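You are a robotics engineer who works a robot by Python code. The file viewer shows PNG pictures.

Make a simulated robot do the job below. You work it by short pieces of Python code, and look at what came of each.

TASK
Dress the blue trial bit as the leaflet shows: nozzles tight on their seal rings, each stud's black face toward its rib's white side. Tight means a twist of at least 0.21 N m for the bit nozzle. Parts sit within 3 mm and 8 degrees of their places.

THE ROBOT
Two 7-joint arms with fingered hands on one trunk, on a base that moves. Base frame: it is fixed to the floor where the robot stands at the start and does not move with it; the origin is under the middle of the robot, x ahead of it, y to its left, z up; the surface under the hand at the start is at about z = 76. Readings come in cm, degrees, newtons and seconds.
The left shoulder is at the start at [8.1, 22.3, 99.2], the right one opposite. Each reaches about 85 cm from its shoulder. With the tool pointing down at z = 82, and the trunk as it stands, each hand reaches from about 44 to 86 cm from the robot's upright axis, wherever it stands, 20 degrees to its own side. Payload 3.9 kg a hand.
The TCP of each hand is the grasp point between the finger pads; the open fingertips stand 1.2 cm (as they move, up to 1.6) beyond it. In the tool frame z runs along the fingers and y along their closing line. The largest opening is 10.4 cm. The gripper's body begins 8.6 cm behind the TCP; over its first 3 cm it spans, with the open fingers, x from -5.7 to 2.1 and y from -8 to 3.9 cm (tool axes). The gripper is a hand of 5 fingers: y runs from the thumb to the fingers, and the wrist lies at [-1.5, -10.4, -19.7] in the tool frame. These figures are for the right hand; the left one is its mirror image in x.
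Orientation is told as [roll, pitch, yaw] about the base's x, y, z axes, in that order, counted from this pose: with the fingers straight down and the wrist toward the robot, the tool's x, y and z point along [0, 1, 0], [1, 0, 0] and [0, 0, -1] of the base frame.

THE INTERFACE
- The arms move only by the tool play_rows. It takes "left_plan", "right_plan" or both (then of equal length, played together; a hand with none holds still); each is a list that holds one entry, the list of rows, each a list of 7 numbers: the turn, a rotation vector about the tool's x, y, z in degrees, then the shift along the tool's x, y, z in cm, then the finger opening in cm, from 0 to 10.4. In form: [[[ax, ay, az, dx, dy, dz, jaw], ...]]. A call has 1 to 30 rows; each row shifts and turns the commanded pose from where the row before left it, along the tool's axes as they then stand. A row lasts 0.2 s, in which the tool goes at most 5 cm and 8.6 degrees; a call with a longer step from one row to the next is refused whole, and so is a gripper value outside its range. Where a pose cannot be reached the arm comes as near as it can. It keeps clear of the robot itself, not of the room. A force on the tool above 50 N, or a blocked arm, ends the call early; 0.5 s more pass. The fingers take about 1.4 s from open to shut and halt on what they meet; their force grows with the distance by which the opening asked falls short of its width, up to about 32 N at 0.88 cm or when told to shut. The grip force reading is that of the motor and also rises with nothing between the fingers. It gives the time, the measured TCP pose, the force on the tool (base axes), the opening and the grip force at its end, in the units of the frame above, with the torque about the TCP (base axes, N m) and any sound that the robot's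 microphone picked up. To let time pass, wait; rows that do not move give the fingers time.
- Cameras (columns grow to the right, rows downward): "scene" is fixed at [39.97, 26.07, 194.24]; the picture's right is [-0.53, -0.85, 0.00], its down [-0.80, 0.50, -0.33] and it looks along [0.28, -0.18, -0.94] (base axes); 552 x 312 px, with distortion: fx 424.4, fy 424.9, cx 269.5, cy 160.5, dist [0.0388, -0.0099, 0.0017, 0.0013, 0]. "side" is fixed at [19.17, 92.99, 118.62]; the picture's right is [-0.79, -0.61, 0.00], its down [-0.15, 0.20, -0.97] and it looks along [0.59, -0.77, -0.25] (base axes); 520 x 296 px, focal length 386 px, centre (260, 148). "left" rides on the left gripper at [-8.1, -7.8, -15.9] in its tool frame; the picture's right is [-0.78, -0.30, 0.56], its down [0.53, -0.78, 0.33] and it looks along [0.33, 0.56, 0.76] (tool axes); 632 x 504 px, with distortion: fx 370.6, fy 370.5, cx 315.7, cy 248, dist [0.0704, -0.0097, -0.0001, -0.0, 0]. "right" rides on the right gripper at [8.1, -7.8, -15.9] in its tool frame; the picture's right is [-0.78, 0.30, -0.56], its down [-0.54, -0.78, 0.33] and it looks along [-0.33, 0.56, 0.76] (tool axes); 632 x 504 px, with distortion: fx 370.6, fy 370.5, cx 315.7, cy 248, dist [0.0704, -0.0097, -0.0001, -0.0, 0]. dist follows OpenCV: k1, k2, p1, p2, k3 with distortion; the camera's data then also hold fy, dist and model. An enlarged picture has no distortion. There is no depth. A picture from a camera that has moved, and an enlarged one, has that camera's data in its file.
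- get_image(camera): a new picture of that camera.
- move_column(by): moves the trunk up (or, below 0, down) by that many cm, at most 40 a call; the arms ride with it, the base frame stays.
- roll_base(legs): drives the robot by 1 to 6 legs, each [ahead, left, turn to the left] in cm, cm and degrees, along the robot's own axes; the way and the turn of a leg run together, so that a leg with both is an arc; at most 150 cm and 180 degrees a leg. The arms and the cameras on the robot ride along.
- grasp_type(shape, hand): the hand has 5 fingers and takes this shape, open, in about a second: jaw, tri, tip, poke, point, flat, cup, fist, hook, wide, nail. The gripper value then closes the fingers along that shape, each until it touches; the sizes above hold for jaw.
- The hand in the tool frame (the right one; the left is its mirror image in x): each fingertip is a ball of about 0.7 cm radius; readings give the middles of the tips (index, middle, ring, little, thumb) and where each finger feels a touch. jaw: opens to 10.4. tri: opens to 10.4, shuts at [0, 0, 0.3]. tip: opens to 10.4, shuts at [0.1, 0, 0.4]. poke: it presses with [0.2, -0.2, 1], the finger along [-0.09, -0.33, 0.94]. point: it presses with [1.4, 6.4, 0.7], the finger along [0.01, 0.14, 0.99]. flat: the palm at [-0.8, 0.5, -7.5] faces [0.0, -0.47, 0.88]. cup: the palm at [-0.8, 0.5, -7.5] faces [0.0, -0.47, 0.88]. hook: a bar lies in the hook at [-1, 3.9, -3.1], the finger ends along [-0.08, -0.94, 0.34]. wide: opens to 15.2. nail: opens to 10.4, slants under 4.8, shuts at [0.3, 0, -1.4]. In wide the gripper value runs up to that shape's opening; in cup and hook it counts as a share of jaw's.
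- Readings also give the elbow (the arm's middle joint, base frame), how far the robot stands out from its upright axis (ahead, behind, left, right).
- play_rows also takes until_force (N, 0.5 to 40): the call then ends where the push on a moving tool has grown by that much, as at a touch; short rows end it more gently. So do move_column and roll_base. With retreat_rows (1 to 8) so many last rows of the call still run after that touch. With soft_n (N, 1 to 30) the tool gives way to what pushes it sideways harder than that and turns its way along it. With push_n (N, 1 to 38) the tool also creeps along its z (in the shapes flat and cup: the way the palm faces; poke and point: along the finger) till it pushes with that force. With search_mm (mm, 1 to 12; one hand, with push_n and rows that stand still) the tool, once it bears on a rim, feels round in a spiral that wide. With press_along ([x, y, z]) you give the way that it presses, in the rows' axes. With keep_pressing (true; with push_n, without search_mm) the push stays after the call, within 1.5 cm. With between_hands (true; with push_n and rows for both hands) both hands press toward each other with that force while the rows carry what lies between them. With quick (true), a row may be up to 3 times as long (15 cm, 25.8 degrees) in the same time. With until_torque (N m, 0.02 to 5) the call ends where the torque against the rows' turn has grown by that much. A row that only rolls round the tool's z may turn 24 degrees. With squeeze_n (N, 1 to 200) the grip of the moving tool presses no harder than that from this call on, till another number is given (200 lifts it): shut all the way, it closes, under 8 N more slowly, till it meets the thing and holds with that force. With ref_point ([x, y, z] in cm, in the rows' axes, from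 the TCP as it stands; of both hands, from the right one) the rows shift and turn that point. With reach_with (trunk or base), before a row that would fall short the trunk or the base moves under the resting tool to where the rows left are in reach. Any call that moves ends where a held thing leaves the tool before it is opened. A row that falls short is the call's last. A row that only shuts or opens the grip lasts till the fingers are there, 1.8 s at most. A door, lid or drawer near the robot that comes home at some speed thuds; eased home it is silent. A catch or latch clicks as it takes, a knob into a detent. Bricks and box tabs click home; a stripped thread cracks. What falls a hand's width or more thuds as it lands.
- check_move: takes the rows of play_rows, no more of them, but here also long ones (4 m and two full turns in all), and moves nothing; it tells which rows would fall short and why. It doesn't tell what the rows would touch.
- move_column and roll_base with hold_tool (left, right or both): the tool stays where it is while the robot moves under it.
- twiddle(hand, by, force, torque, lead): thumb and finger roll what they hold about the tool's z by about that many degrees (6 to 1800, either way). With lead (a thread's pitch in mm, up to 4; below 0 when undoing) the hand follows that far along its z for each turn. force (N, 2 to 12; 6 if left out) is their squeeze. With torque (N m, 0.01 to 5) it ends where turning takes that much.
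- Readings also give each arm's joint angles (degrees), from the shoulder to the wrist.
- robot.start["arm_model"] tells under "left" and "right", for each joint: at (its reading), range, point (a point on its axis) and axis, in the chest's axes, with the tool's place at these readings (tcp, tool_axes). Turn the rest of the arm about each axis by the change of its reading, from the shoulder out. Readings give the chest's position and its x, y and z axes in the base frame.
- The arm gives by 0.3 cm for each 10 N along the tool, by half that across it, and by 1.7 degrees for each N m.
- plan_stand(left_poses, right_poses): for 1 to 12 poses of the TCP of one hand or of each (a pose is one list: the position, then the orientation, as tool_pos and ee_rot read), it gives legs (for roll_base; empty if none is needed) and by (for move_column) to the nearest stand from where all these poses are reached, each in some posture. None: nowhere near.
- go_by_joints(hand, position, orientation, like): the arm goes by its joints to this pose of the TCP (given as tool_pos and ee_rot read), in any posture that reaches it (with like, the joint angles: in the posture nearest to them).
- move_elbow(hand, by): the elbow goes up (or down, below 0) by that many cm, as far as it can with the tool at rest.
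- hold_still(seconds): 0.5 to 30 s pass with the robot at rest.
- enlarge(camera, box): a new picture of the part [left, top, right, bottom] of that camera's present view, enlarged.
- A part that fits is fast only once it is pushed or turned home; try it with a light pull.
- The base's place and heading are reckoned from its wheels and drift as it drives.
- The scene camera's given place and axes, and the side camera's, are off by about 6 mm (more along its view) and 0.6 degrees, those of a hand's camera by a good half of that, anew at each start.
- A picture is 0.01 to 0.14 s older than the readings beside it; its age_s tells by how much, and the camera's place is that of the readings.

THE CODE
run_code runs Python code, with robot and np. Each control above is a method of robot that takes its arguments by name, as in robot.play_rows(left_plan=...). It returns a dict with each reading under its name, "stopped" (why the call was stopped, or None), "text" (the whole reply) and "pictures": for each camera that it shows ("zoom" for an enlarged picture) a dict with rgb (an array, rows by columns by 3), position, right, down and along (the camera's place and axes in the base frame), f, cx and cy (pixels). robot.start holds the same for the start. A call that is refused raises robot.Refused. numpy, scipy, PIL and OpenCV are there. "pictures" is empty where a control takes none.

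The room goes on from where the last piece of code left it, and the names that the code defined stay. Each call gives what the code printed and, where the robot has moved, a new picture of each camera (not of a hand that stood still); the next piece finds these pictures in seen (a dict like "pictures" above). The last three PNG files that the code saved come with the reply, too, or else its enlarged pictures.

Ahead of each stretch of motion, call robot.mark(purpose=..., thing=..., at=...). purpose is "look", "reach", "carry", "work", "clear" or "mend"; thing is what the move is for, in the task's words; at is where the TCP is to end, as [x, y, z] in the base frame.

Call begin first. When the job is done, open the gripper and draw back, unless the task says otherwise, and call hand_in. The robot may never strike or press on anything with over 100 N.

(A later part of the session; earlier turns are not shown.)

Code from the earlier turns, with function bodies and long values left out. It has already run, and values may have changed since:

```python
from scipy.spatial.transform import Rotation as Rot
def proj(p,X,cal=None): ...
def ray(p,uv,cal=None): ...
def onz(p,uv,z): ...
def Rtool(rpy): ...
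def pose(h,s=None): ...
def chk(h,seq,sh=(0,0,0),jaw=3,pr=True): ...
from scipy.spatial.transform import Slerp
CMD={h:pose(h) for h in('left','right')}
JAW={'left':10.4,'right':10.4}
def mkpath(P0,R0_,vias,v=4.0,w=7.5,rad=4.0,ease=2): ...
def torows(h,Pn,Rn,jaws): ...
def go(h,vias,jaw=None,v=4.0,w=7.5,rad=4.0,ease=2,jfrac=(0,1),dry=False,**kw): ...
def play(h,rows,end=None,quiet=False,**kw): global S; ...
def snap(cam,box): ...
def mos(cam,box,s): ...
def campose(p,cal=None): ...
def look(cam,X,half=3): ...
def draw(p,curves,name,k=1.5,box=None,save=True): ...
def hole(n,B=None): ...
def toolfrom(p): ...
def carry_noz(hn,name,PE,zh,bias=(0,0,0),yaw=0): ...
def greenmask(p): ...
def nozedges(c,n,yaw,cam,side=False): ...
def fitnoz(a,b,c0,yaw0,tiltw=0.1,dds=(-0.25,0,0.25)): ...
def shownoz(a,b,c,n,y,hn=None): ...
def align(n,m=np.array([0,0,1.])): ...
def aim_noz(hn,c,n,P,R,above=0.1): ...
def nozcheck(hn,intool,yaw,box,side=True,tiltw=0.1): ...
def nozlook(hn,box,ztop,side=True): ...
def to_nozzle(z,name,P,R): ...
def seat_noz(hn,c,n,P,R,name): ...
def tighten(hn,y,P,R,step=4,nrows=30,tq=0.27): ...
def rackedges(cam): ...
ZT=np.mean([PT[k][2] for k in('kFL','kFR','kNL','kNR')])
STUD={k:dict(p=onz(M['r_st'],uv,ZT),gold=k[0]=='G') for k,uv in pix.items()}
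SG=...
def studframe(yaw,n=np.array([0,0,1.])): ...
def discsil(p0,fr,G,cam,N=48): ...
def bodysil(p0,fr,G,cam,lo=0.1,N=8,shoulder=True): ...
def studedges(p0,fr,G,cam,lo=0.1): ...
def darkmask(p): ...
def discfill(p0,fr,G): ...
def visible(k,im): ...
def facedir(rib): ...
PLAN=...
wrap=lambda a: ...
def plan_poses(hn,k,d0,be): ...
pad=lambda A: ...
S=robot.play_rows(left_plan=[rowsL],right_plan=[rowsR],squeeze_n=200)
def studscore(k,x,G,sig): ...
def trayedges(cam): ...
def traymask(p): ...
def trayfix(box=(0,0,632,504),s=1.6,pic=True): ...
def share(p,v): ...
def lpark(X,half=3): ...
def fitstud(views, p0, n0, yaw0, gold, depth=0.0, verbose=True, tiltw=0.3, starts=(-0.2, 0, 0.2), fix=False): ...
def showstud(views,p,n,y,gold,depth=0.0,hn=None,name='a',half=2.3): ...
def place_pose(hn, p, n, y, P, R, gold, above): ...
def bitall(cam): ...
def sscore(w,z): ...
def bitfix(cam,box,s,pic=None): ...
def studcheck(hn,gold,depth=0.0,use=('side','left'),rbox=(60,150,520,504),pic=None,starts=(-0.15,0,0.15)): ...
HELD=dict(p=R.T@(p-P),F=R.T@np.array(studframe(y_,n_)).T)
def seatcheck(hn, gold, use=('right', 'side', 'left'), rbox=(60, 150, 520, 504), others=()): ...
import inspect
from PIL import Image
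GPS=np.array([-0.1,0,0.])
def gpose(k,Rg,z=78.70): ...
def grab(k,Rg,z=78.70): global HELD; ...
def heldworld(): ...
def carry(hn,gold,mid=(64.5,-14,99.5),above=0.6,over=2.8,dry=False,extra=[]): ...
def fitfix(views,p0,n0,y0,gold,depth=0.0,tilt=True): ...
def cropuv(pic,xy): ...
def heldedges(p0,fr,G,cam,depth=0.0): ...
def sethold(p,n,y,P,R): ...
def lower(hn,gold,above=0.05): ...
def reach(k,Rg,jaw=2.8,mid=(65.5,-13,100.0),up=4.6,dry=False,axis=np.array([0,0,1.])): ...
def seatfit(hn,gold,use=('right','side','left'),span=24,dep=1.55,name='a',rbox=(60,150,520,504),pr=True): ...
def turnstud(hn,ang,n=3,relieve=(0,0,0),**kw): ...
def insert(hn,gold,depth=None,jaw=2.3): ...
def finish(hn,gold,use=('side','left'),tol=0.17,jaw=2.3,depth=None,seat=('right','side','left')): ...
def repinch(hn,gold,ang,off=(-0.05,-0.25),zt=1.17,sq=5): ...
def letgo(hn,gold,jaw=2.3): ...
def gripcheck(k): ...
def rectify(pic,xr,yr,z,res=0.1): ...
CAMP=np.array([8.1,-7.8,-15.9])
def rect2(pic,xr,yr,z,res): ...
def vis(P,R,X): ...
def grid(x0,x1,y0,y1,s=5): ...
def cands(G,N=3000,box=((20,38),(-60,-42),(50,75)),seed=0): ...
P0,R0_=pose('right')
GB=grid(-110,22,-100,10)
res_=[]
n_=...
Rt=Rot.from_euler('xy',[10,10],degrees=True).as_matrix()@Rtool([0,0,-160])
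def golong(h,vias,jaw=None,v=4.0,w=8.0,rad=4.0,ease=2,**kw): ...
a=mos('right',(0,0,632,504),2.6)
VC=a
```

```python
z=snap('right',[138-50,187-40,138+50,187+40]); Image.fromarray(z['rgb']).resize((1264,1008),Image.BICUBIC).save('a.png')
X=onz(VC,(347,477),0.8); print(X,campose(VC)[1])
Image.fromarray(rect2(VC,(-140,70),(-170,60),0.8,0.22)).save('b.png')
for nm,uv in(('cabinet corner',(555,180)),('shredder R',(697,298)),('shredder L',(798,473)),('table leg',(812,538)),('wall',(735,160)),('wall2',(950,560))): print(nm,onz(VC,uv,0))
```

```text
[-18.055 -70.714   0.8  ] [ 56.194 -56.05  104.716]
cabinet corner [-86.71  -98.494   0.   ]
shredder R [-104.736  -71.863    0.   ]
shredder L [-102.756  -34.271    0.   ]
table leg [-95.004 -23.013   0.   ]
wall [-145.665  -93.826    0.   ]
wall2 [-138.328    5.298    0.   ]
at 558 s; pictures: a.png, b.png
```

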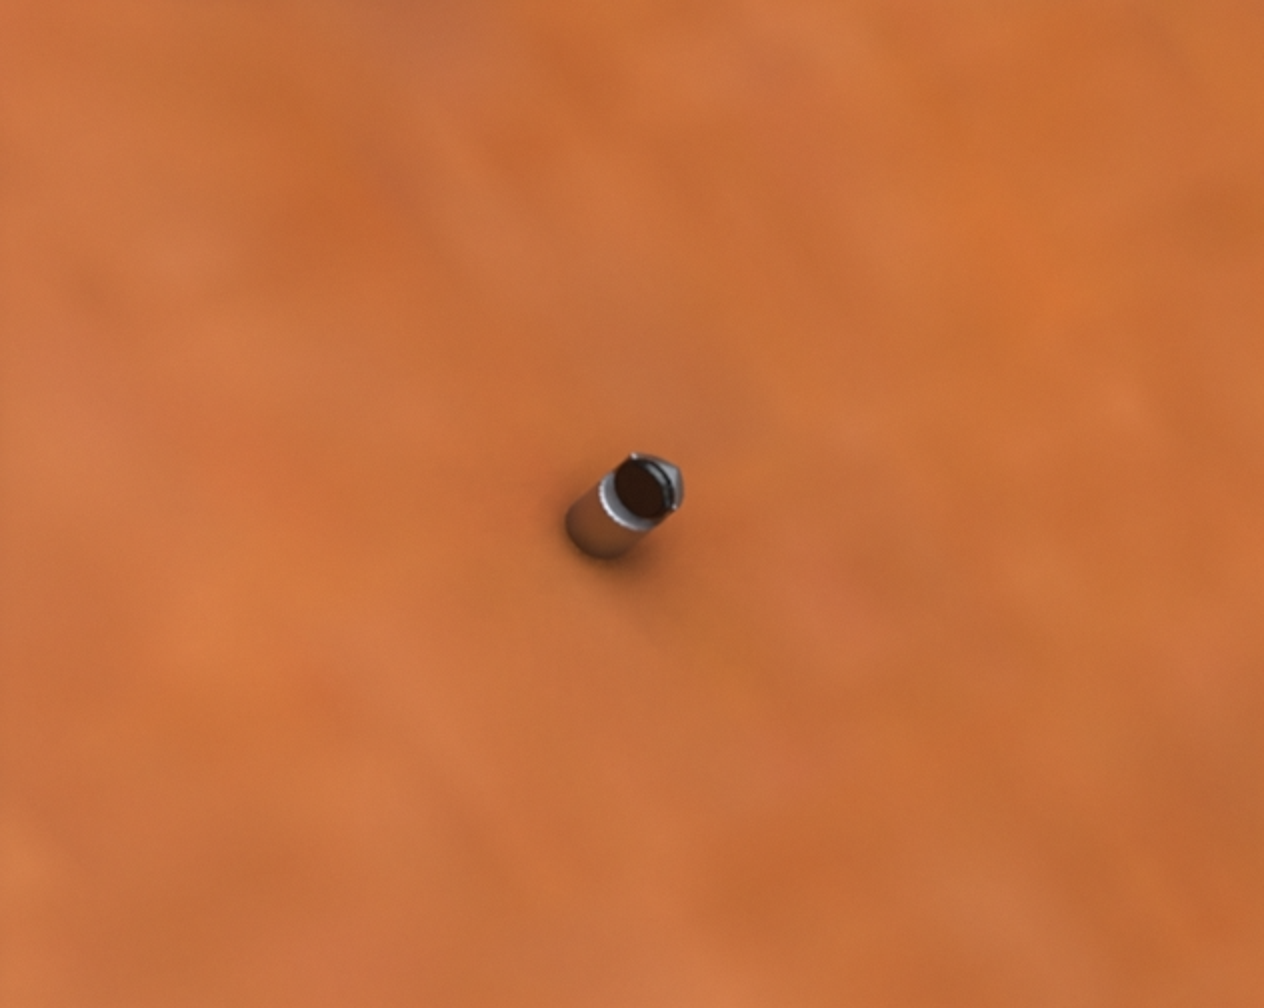

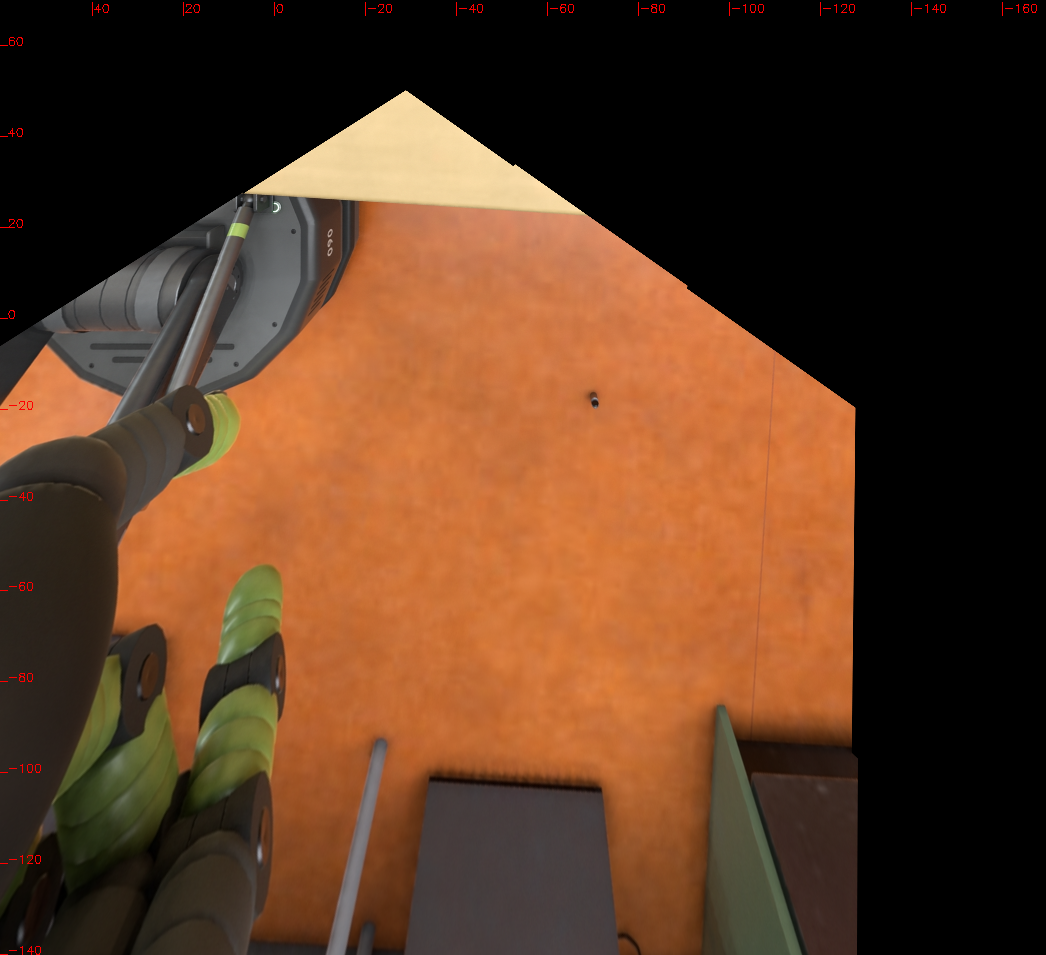

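```python
LOST=dict(p=X.copy(),view=VC,zoom=z)
def grab(k,Rg,z=78.72):
    Pg=gpose(k,Rg,z)+Rg@(GPS-[0.02,-0.03,0])
    go('right',[(Pg+[0,0,0.12],Rg)],v=1.3,ease=1,until_force=5)
    P,R,v=trayfix(pic=False); d=Pg-P; print('last step',d)
    if np.linalg.norm(d)>0.6: return False
    play('right',[[0,0,0,*map(float,R.T@d),JAW['right']]]+[[0,0,0,0,0,0,0]]*2,squeeze_n=8)
    STUD[k]['held']=STUD[k]['gone']=True; gripcheck(k)
    return S['right_grip_force']>7
hn,k,d0,be=PLAN[7]; yg,yp,Rg,Rp=plan_poses(hn,k,d0,be); print(hn,k,yg,yp); Pg=gpose(k,Rg)
vias=[(Pg+[-1,-1,10],Rg),(Pg+[0,0,3.2],Rg)]
go('right',vias,jaw=2.8,rad=5,dry=True)
robot.mark(purpose='reach',thing='grey stud',at=[float(x) for x in Pg])
go('right',vias,jaw=2.8,rad=5,squeeze_n=200)
P,R,v=trayfix(); print(Pg+[0,0,3.2]-P)
```

```text
NR2 N2 -156.88234308047106 -43.35899639373906
10 rows; every row is in reach
t=560.8 stopped=None
 right P=[61.3, -29.48, 81.91] rpy=[-0.2, 0.2, -156.8] F=[0.5, 0.4, -0.7] T=[-0.02, -0.01, 0.02] open=2.73 grip=0.1 {"right joints allow a turn about the tool's z of": [150.0, -180.0]}
  err [0.197 0.093 0.01 ] [ 0.263 -0.105  0.083]
view corr rot [ 0.116  0.019 -0.02 ] shift [ 0.206 -0.405 -0.053] n [365]
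tool [ 61.423 -29.926  81.877] [  -0.115    0.104 -156.868]
[-0.32   0.353  0.023]
at 561 s; pictures: scene, right, side, c.png
```

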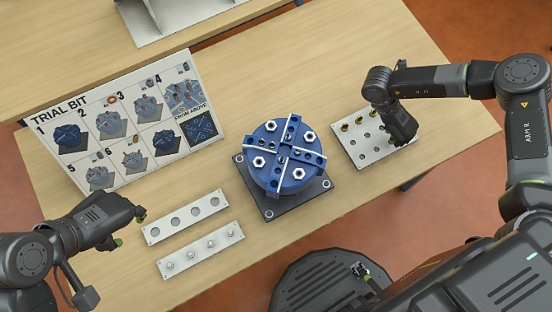

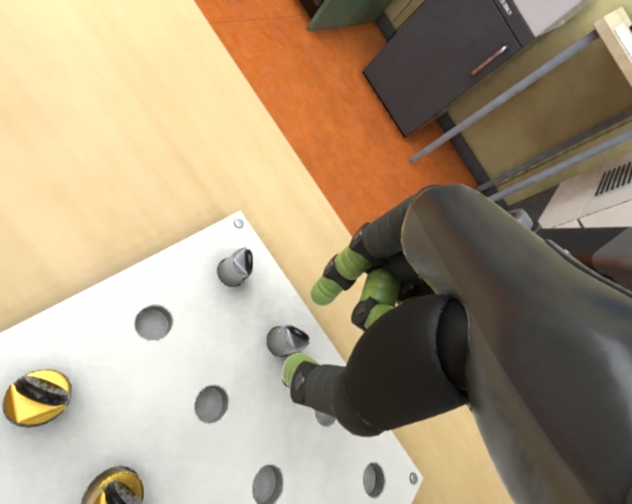

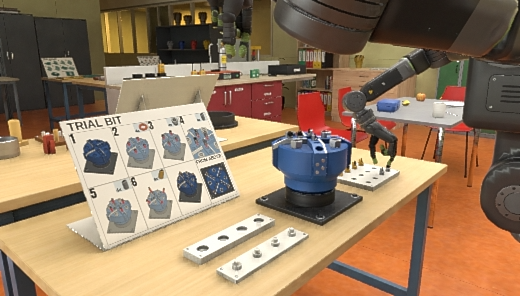

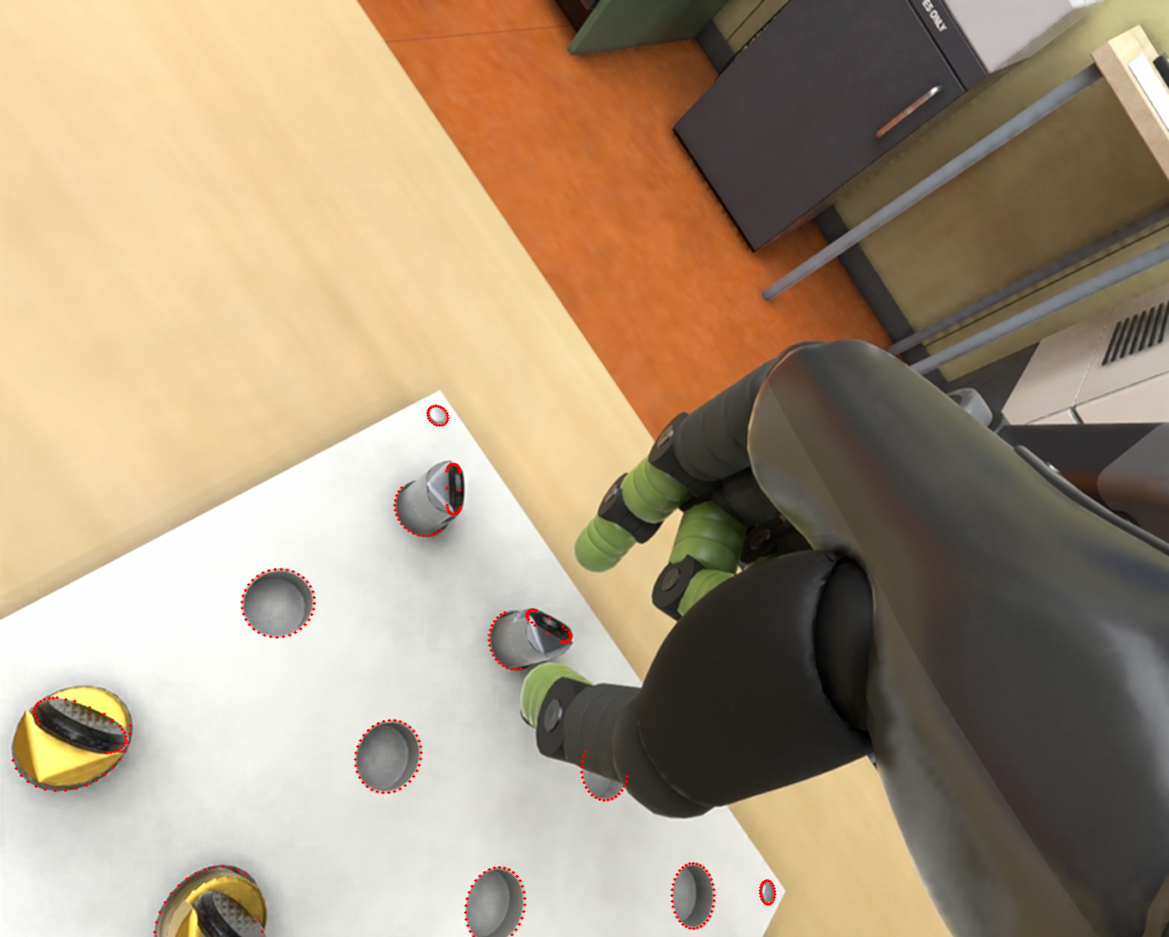

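```python
print(grab(k,Rg))
```

```text
t=563.1 stopped=None
 right P=[60.83, -29.05, 79.03] rpy=[-0.2, 0.2, -156.8] F=[-0.4, -1.2, -0.8] T=[0.02, -0.03, -0.02] open=2.73 grip=0.0 {"right joints allow a turn about the tool's z of": [150.0, -120.0]}
  err [-0.199  0.424  0.19 ] [ 0.263 -0.105  0.083]
view corr rot [ 0.098 -0.205  0.076] shift [ 0.311 -0.338 -0.029] n [325]
tool [ 60.964 -29.447  78.926] [  -0.062    0.312 -156.756]
last step [ 0.065 -0.028 -0.206]
t=565.2 stopped=None
 right P=[60.79, -29.04, 78.99] rpy=[-0.2, 0.2, -156.8] F=[-0.3, 0.2, 3.0] T=[0.01, 0.02, 0.02] open=0.8 grip=7.9 {"right joints allow a turn about the tool's z of": [150.0, -120.0]}
view corr rot [ 0.287 -0.061  0.146] shift [ 0.188 -0.392  0.042] n [311]
tool [ 60.999 -29.522  78.737] [  -0.289    0.107 -156.766]
in tool [-0.006 -0.073  1.104] tips [0.06, 1.18, 0.45] [0.0, -1.32, 0.25]
True
at 565 s; pictures: scene, right, side, a.png
```

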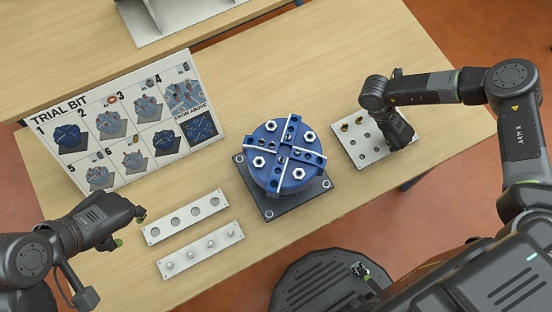

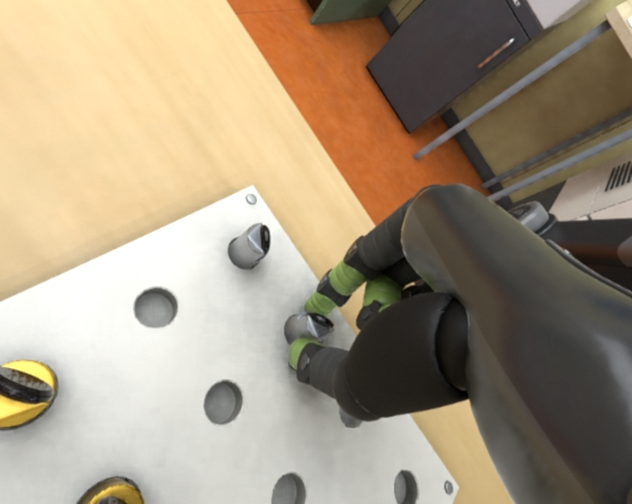

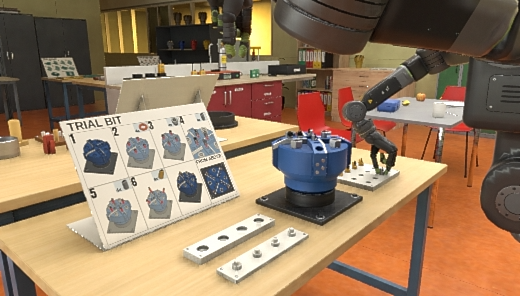

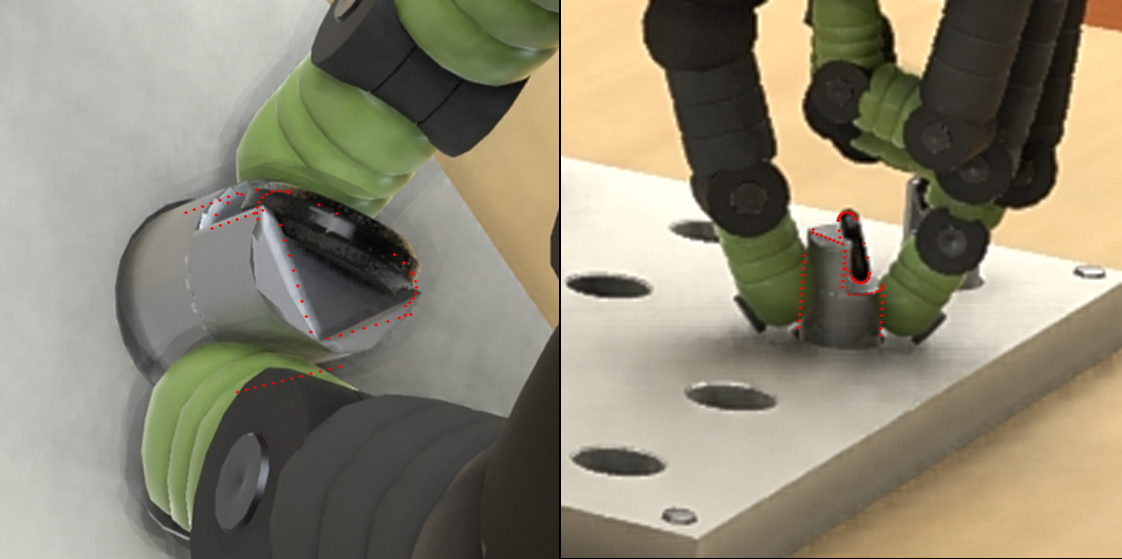

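```python
HELD['p'][:2]=[0.05,-0.1]
carry(hn,False,mid=(63.5,-14,99.5),over=3.0,dry=True)
carry(hn,False,mid=(63.5,-14,99.5),over=3.0)
if not S['stopped']: p,n,y,P,R=studcheck(hn,False,starts=(-0.1,0.1))
```

```text
22 rows; every row is in reach
t=570.0 stopped=None
 right P=[65.28, -0.84, 97.33] rpy=[-0.7, -0.3, -43.2] F=[0.5, 0.0, -1.3] T=[-0.03, 0.02, -0.02] open=1.01 grip=8.2 {"right joints allow a turn about the tool's z of": [250.0, -100.0]}
  err [-0.225  0.632 -0.173] [-0.578 -0.014  0.042]
view corr rot [0.009 0.007 0.046] shift [ 0.064  0.029 -0.113] n [632]
view corr rot [-0.032  0.022  0.042] shift [ 0.016 -0.016 -0.038] n [845]
   [65.457 -0.617 96.142] [ 0.072 -0.007  0.997] -43.5 -1177.5
   [65.458 -0.63  96.128] [ 0.082 -0.03   0.996] -58.3 -974.0
tool [65.402 -0.739 97.152] [ -0.405  -0.404 -43.133] | tip lateral [-0.062  0.759  0.   ] height 0.35 tilt [ 0.414  4.113 -0.   ] yaw err 4.8 | in tool [ 0.134 -0.051  1.009] [ 0.037  0.064 -0.997]
at 570 s; pictures: scene, right, side, a.png
```

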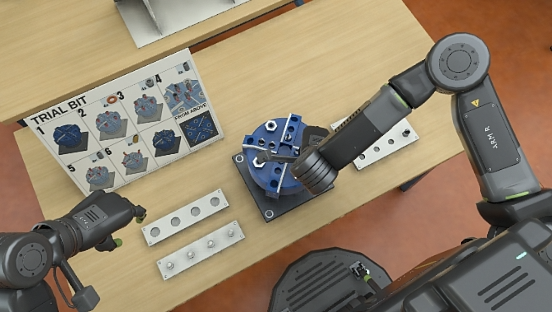

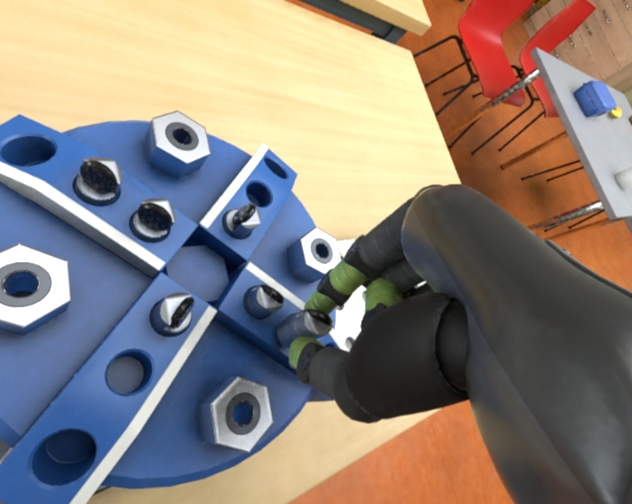

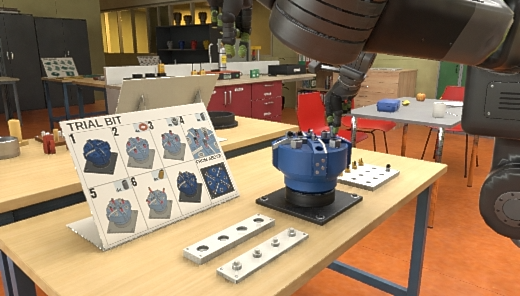

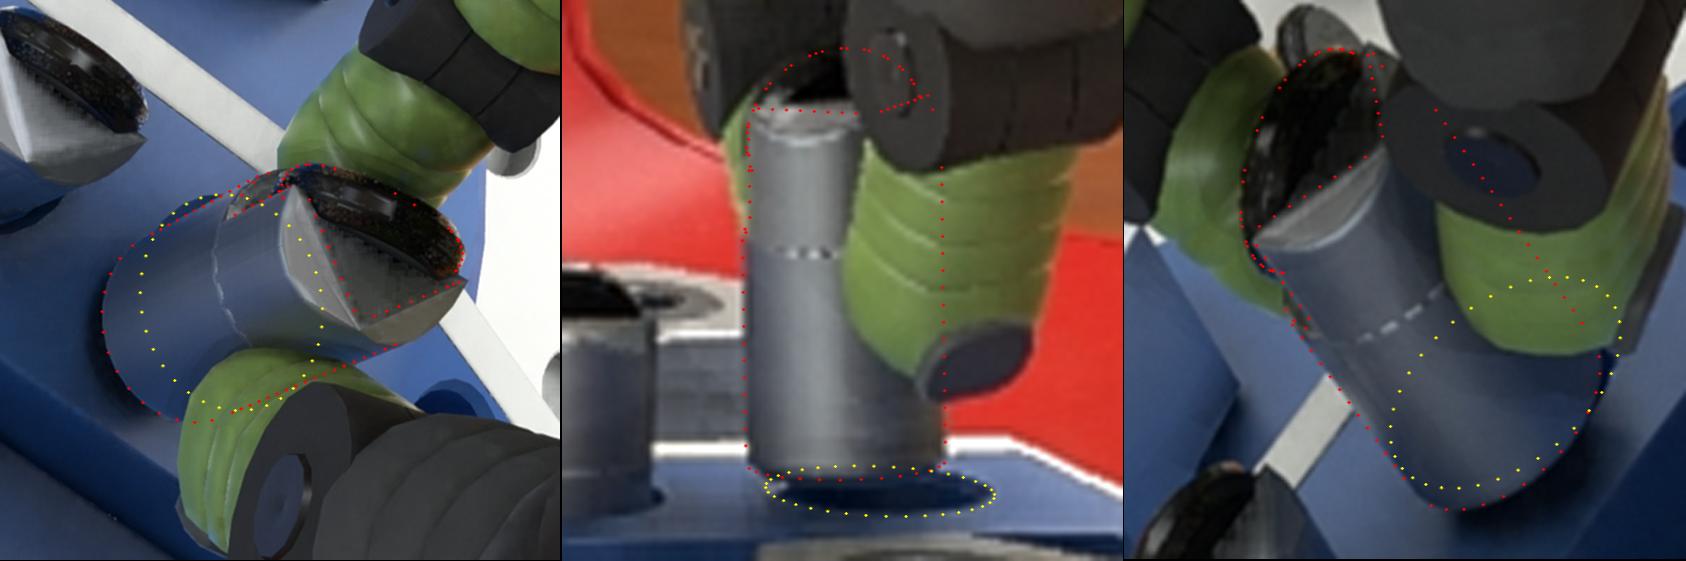

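```python
def lower(hn,gold,above=0.08):
    p,n,y,P,R=heldworld(); Pp,Rp=place_pose(hn,p,n,y,P,R,gold,above); ax=hole(hn)[1]
    dP=Pp-P; lat=dP-ax*(dP@ax)
    go('right',[(P+lat+ax*(dP@ax)*0.3,Rp),(Pp,Rp)],v=0.4,rad=0.1,ease=0,until_force=4)
sethold(p,n,y,P,R); finish(hn,False)
```

```text
t=571.0 stopped=None
 right P=[65.34, -1.49, 96.95] rpy=[1.9, -3.5, -48.1] F=[-0.5, 0.5, 0.0] T=[0.03, -0.01, 0.03] open=0.88 grip=7.9 {"right joints allow a turn about the tool's z of": [240.0, -110.0]}
  err [ 0.015 -0.017  0.067] [ 0.     0.283 -0.028]
view corr rot [0.098 0.079 0.217] shift [ 0.061 -0.013 -0.045] n [632]
view corr rot [-0.102 -0.059 -0.024] shift [0.028 0.082 0.002] n [854]
   [65.622 -1.346 95.886] [ 0.003 -0.001  1.   ] -49.7 -1238.3
   [65.622 -1.347 95.885] [ 0.006 -0.002  1.   ] -49.2 -1235.1
tool [65.508 -1.529 96.892] [  2.052  -3.481 -48.041] | tip lateral [0.159 0.024 0.   ] height 0.09 tilt [ 0.059  0.155 -0.   ] yaw err -1.4 | in tool [ 0.171 -0.12   1.007] [ 0.037  0.063 -0.997]
t=572.6 stopped=None
 right P=[65.05, -1.49, 96.26] rpy=[1.8, -3.5, -48.1] F=[0.1, 0.3, 2.2] T=[0.03, 0.01, -0.02] open=0.89 grip=8.3 {"right joints allow a turn about the tool's z of": [240.0, -110.0]}
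t=574.3 stopped=None
 right P=[65.12, -1.68, 96.16] rpy=[1.8, -3.5, -48.1] F=[-0.6, -0.1, 0.0] T=[0.02, 0.01, 0.02] open=2.54 grip=0.1 {"right joints allow a turn about the tool's z of": [240.0, -110.0]}
view corr rot [-0.033  0.051  0.124] shift [ 0.194  0.    -0.069] n [607]
view corr rot [-0.109 -0.008 -0.008] shift [ 0.059  0.075 -0.015] n [809]
NR2 yaw err -4.0 per view [(np.float64(-6.0), 464, 93), (np.float64(-21.0), 460, 23), (np.float64(-1.0), 500, 81)] shifts [0.05, 0.09, 0.05]
at 574 s; pictures: scene, right, side, a.png, b.png
```

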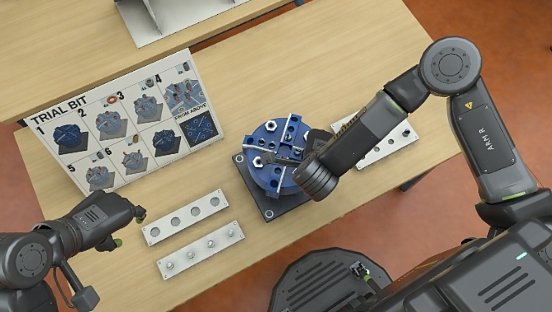

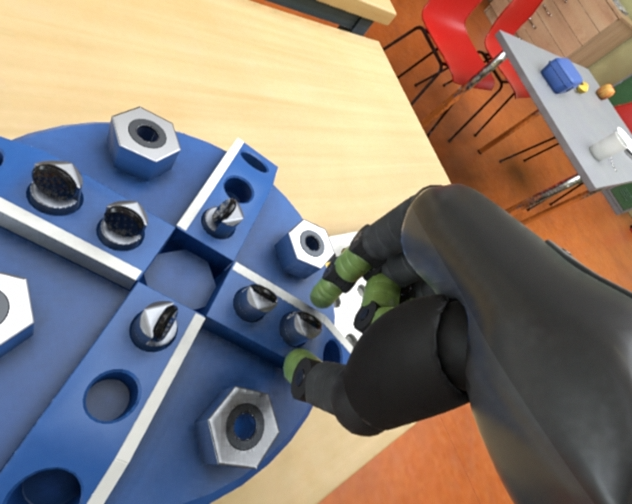

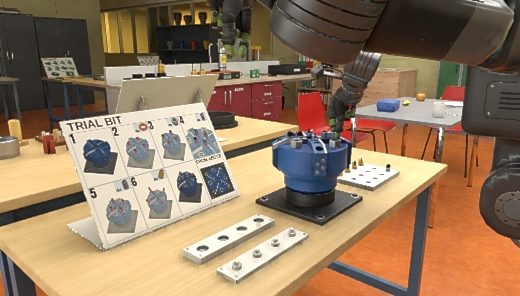

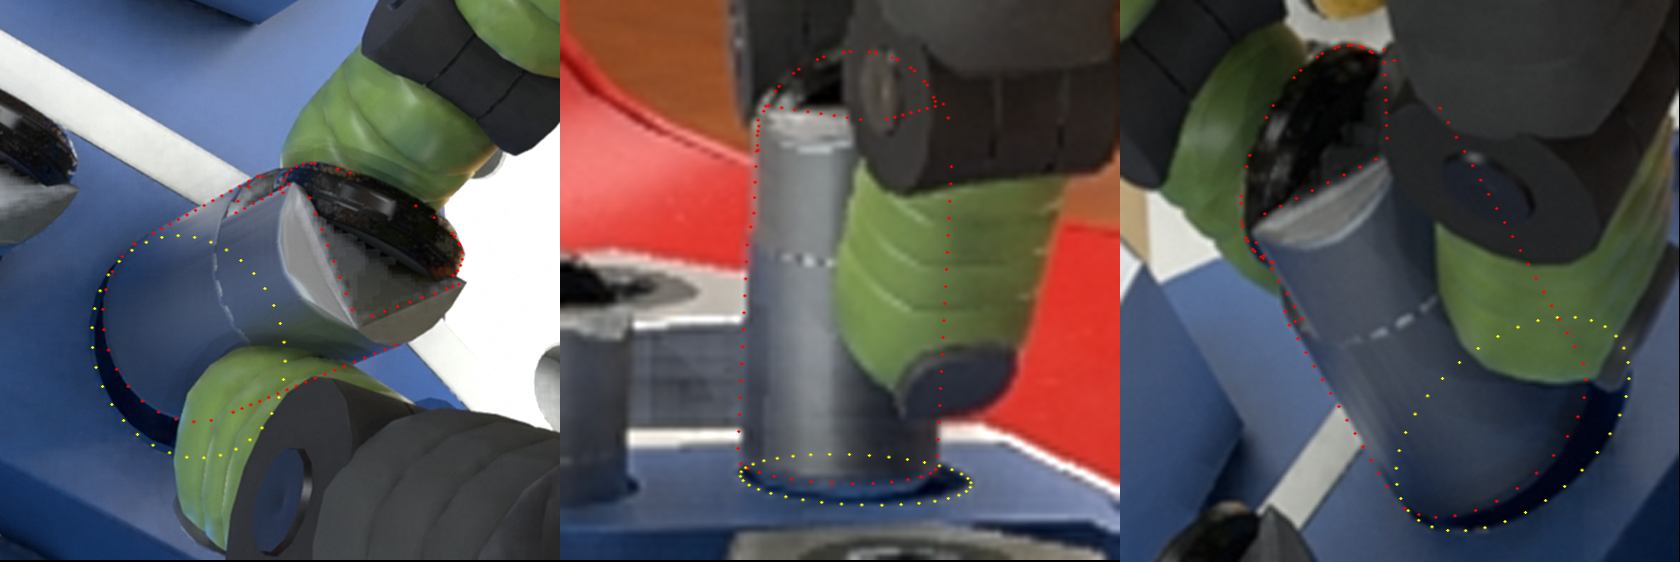

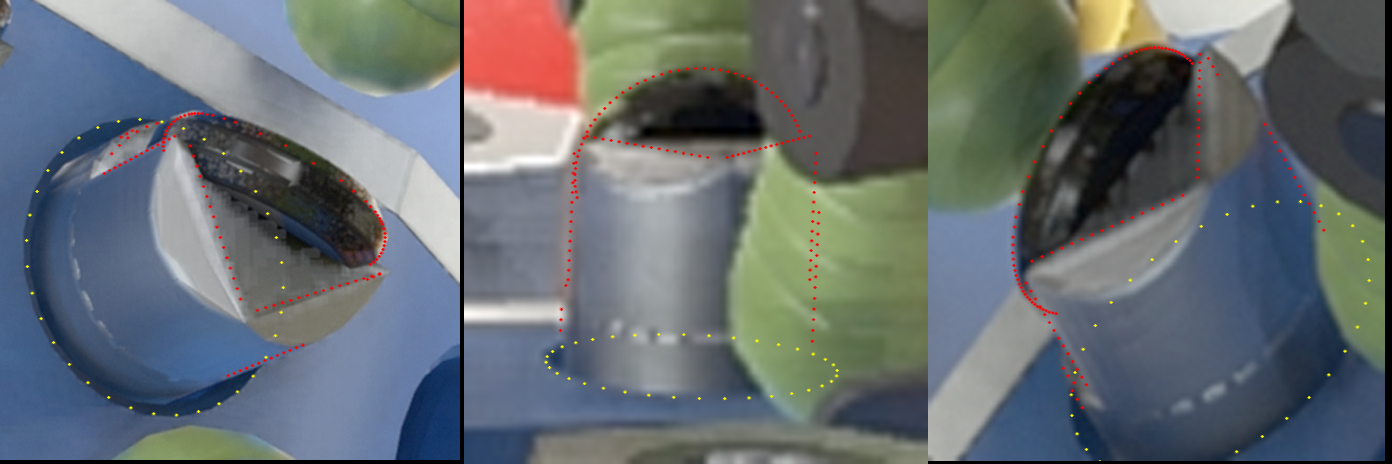

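```python
src=inspect.getsource(heldedges).replace("line((-rb+0.02,0,zc),(-0.01,s_*lc,zc),16); line((0,s_*(rb-0.02),G['hs']),(0,s_*(rb-0.02),zc-0.05),14)","line((-lc-0.01,0,zc),(0,s_*lc,zc),24); line((0,s_*(rb-0.005),G['hs']),(0,s_*(rb-0.005),zc-0.05),14)")
exec(src); SG[False].update(zc=2.18,lc=0.805)
def corners(hn,gold,cam='right',dep=1.55):
    global CO
    c_,ax,*_=hole(hn); p0=c_+ax*(-dep-SG[gold]['lo'])
    if cam=='right': v=bitfix('right',(60,150,520,504),2); CMD['right']=toolfrom(v); pic=share(look('right',c_+ax*1.0,2.2),v)
    elif cam=='left': v=bitfix('left',[305,45,445,175],4.5); pic=share(look('left',c_+ax*1.0),v)
    else: pic=look(cam,c_+ax*1.0)
    u=proj(pic,p0+ax*1.8); h=1.45*pic['f']/np.linalg.norm(campose(pic)[1]-p0)
    pic2=dict(pic); pic2['rgb']=(255*(pic['rgb']/255.)**0.7).astype(np.uint8)
    draw(pic2,[],'a',400/h,box=[u[0]-h,u[1]-h,u[0]+h,u[1]+h]); CO=(pic,u,h,p0,ax,hn,gold)
def cyaw(pts):
    pic,u,h,p0,ax,hn,gold=CO; Q=[]
    for a in np.array(pts)*h/400+u-h:
        t,d=ray(pic,a); Q.append(t+d*((p0+ax*SG[gold]['zc']-t)@ax)/(d@ax))
    fd=np.radians(facedir(hn[:2])); ft=np.array([np.cos(fd),np.sin(fd),0]); ang=lambda f: np.degrees(np.arctan2(np.cross(ft,f)@ax,ft@f))
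    f=np.cross(Q[1]-Q[0],ax); f*=np.sign(f@ft); m=(Q[0]+Q[1])/2
    print('chord err',round(ang(f),1),'len',round(np.linalg.norm(f),2),'mid',m-p0-ax*SG[gold]['zc'], *(('apex err',round(ang(m-Q[2]),1),round(np.linalg.norm(m-Q[2]),2)) if len(Q)>2 else ()))
e,_=seatfit(hn,False,use=('right','left'),name='b'); corners(hn,False)
```

```text
view corr rot [0.006 0.024 0.114] shift [ 0.192 -0.    -0.069] n [545]
view corr rot [-0.054 -0.11   0.028] shift [-0.002  0.049  0.01 ] n [782]
NR2 yaw err -4.0 per view [(np.float64(-4.0), 469, 126), (np.float64(-1.0), 510, 88)] shifts [0.05, 0.06]
view corr rot [ 0.096 -0.065  0.145] shift [ 0.192 -0.001 -0.074] n [551]
at 574 s; pictures: b.png, a.png
```

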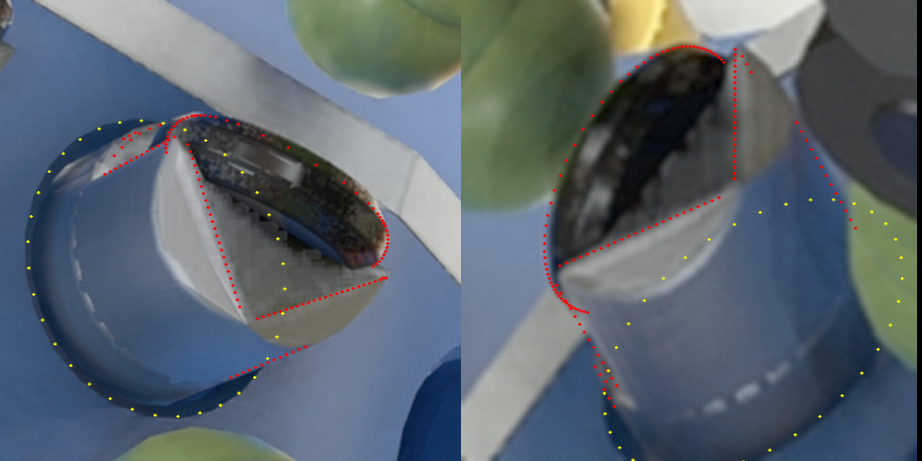

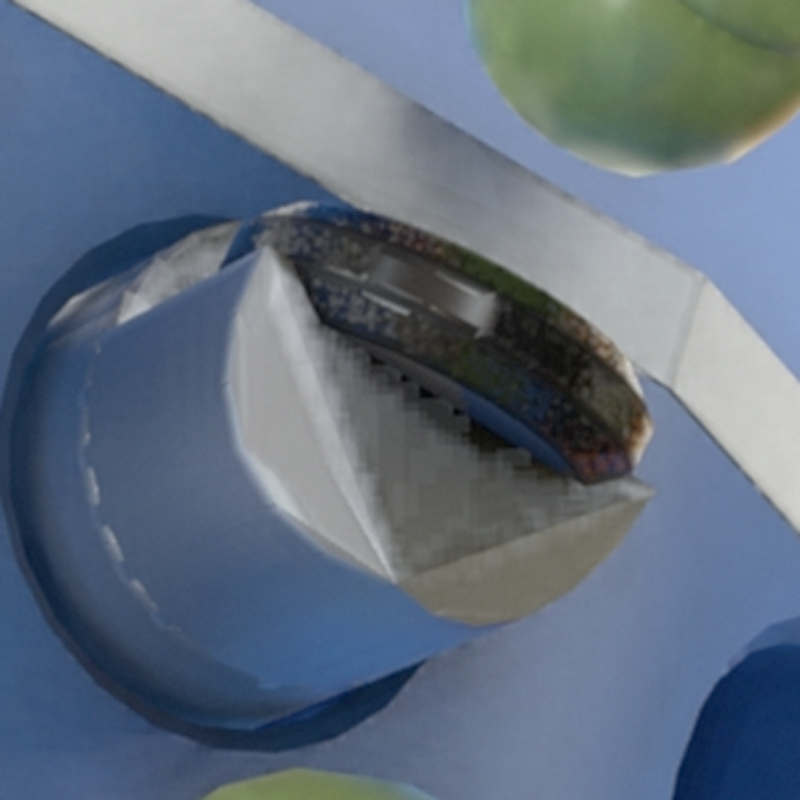

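```python
cyaw([(266,246),(657,491),(397,582)])
```

```text
chord err -2.0 len 1.6 mid [-0.002 -0.009  0.   ] apex err -0.0 0.77
at 574 s; pictures: none, as the robot has not moved
```

```python
def carry(hn,gold,mid=(64.5,-14,99.5),above=0.6,over=2.8,dry=False,extra=[],bias=(0.1,0,-0.12)):
    p,n,y,P,R=heldworld(); Pp,Rp=place_pose(hn,p,n,y,P,R,gold,above); ax=hole(hn)[1]
    P=pose('right')[0]+bias; cm=CMD['right']; CMD['right']=(P,R)
    Rm=Slerp([0,1],Rot.from_matrix([R,Rp]))(0.55).as_matrix()
    vias=[(P+[0,0,5],R),(mid,Rm)]+extra+[(Pp+ax*over,Rp),(Pp,Rp)]
    if dry: go('right',vias,rad=2.0,ease=4,dry=True); CMD['right']=cm; return
    robot.mark(purpose='carry',thing=('gold' if gold else 'grey')+' stud',at=[float(x) for x in Pp-ax*(above+0.85)])
    return go('right',vias,rad=2.0,ease=4)
PLAN[6]=('FR2','N3',180,-12)
hn,k,d0,be=PLAN[6]; yg,yp,Rg,Rp=plan_poses(hn,k,d0,be); print(hn,k,yg,yp)
o=chk('right',[(gpose(k,Rg)+[0,0,5],yg),((68,-14,100),-80),(hole(hn)[0]+[0,0,5],yp),(hole(hn)[0]+[0,0,1.1],yp),(hole(hn)[0]+[0,0,1.1],yp-12)])
reach(k,Rg,mid=(63,-17,99.5),dry=True)
if o['text'].startswith('every') and reach(k,Rg,mid=(63,-17,99.5)): print(grab(k,Rg))
```

```text
FR2 N3 -26.400737099103424 -126.35899639373905
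   every row is in reach
15 rows; every row is in reach
t=578.3 stopped=None
 right P=[60.65, -34.45, 82.32] rpy=[-0.2, -0.1, -26.4] F=[0.3, 1.5, -0.6] T=[0.0, 0.0, 0.01] open=2.81 grip=0.0 {"right joints allow a turn about the tool's z of": [290.0, -40.0]}
  err [-0.157 -0.059  0.42 ] [-0.224 -0.001  0.001]
view corr rot [0.007 0.198 0.114] shift [ 0.149 -0.163 -0.059] n [442]
tool [ 60.802 -34.531  82.142] [  0.04    0.121 -26.371]
to correct [ 0.005  0.14  -0.242]
t=580.1 stopped=None
 right P=[60.61, -34.43, 78.99] rpy=[-0.2, -0.1, -26.4] F=[0.5, -0.7, 0.2] T=[-0.02, -0.02, 0.01] open=2.81 grip=0.1 {"right joints allow a turn about the tool's z of": [290.0, -40.0]}
  err [-0.17   0.082  0.15 ] [-0.224 -0.001  0.001]
view corr rot [-0.035  0.028  0.073] shift [0.106 0.004 0.   ] n [419]
tool [ 60.694 -34.463  78.804] [  0.005   0.005 -26.374]
last step [ 0.086 -0.049 -0.084]
t=582.0 stopped=None
 right P=[60.8, -34.57, 78.88] rpy=[-0.2, -0.1, -26.4] F=[0.3, -0.2, 0.0] T=[0.01, 0.03, -0.02] open=1.06 grip=3.7 {"right joints allow a turn about the tool's z of": [290.0, -40.0]}
view corr rot [-0.021  0.112  0.106] shift [ 0.122 -0.105 -0.051] n [375]
tool [ 60.821 -34.614  78.82 ] [ -0.034   0.123 -26.381]
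in tool [ 0.094 -0.11   1.187] tips [0.09, 1.02, 0.39] [-0.03, -1.63, 0.33]
False
at 582 s; pictures: scene, right, side, c.png, a.png
```

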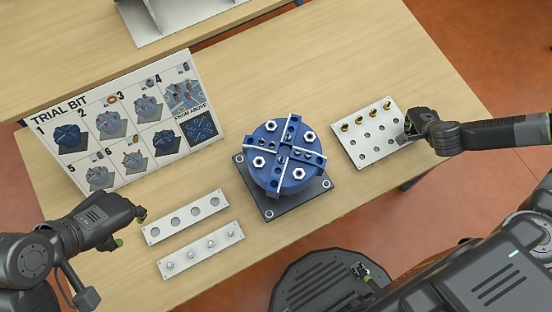

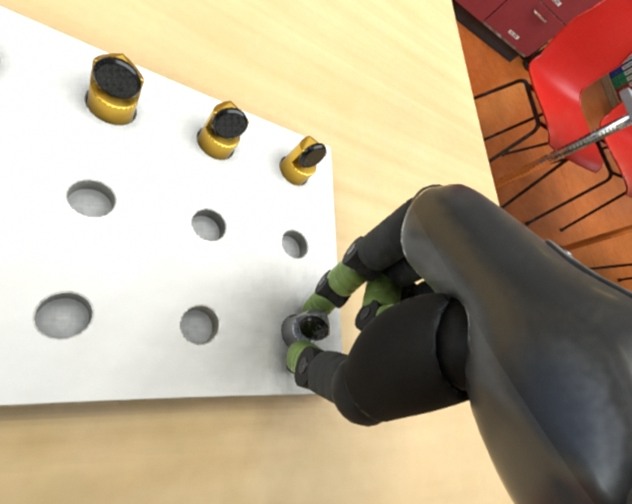

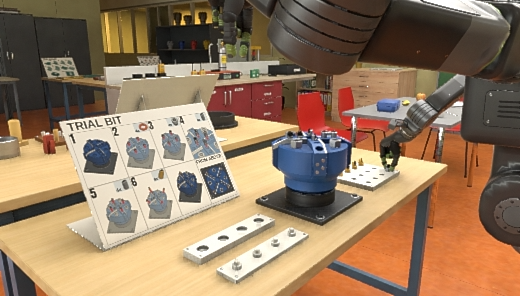

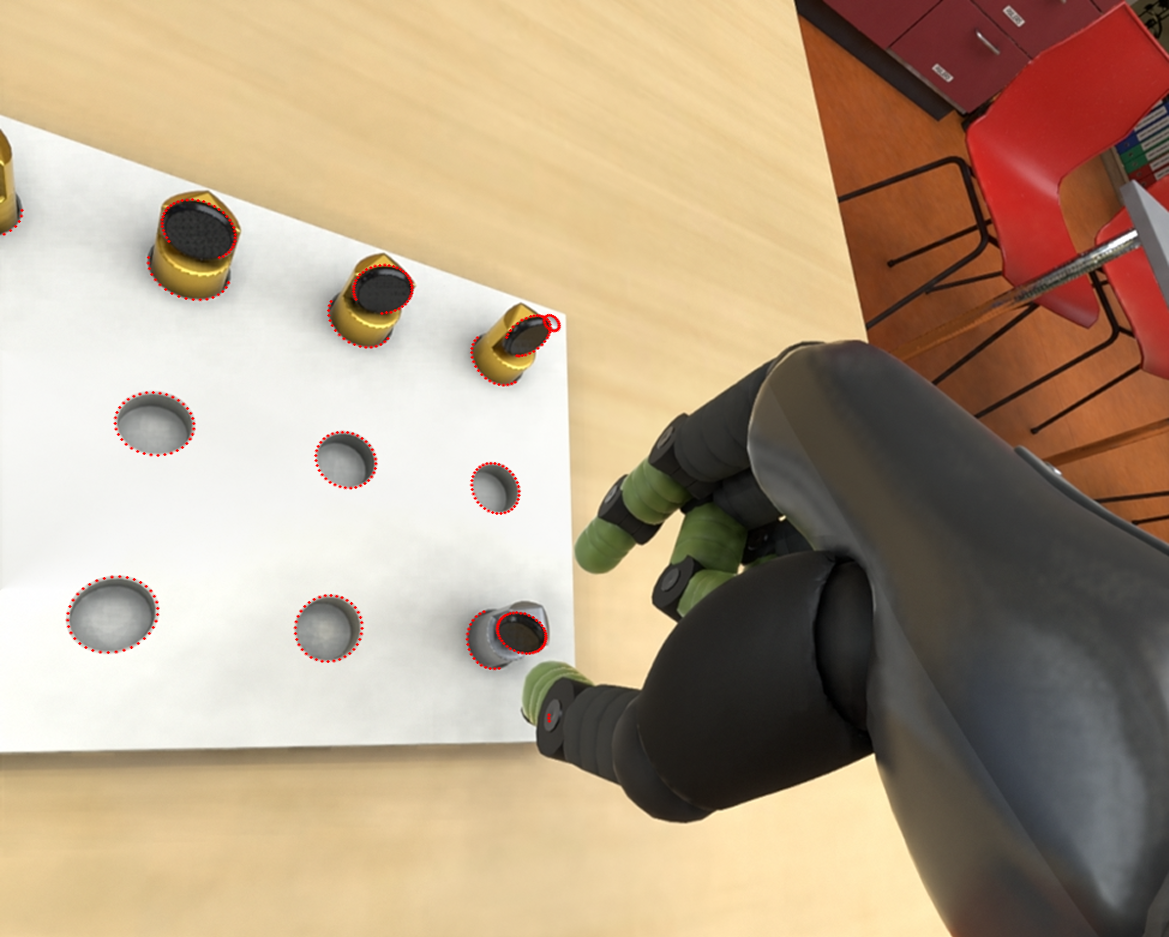

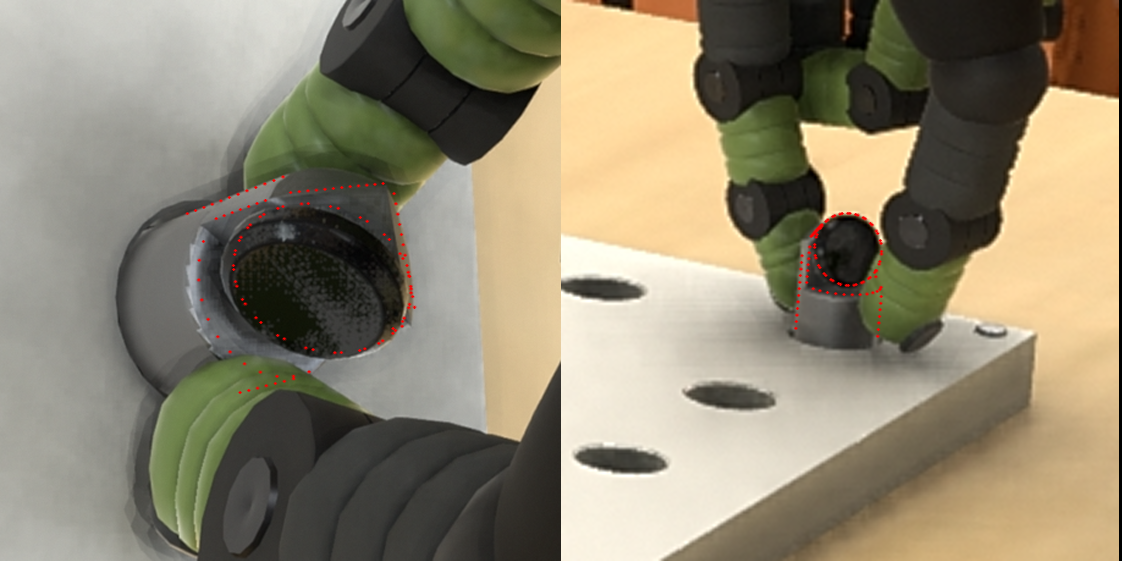

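```python
robot.mark(purpose='reach',thing='grey stud',at=[float(x) for x in CMD['right'][0]+CMD['right'][1]@[0.2,-0.08,0.11]])
play('right',[[0,0,0,0,0,0,2.3],[0,0,0,0.2,-0.08,0.11,2.3]],squeeze_n=8)
P,R,v=trayfix(pic=False); print(R.T@(np.r_[STUD[k]['p'][:2],ZT]-P))
play('right',[[0,0,0,0,0,0,0]]*2,squeeze_n=8)
gripcheck(k)
```

```text
t=583.5 stopped=None
 right P=[60.72, -34.46, 78.92] rpy=[-0.2, -0.2, -26.6] F=[-0.5, -0.4, 2.7] T=[0.01, -0.1, -0.02] open=2.28 grip=0.1 {"right joints allow a turn about the tool's z of": [290.0, -40.0]}
view corr rot [-0.039  0.029  0.12 ] shift [ 0.159 -0.201  0.068] n [380]
tool [ 60.862 -34.542  78.707] [ -0.029  -0.221 -26.472]
[ 0.012 -0.121  1.073]
t=585.0 stopped=None
 right P=[60.84, -34.44, 78.84] rpy=[-0.1, -0.2, -26.5] F=[1.4, -1.3, 2.3] T=[0.01, -0.06, -0.01] open=0.64 grip=8.2 {"right joints allow a turn about the tool's z of": [290.0, -40.0]}
view corr rot [-0.047  0.126  0.09 ] shift [ 0.085 -0.179  0.054] n [376]
tool [ 60.98  -34.552  78.762] [ -0.051  -0.162 -26.434]
in tool [-0.032 -0.23   1.128] tips [0.12, 0.91, 0.53] [0.05, -1.66, 0.34]
at 585 s; pictures: scene, right, side, a.png
```

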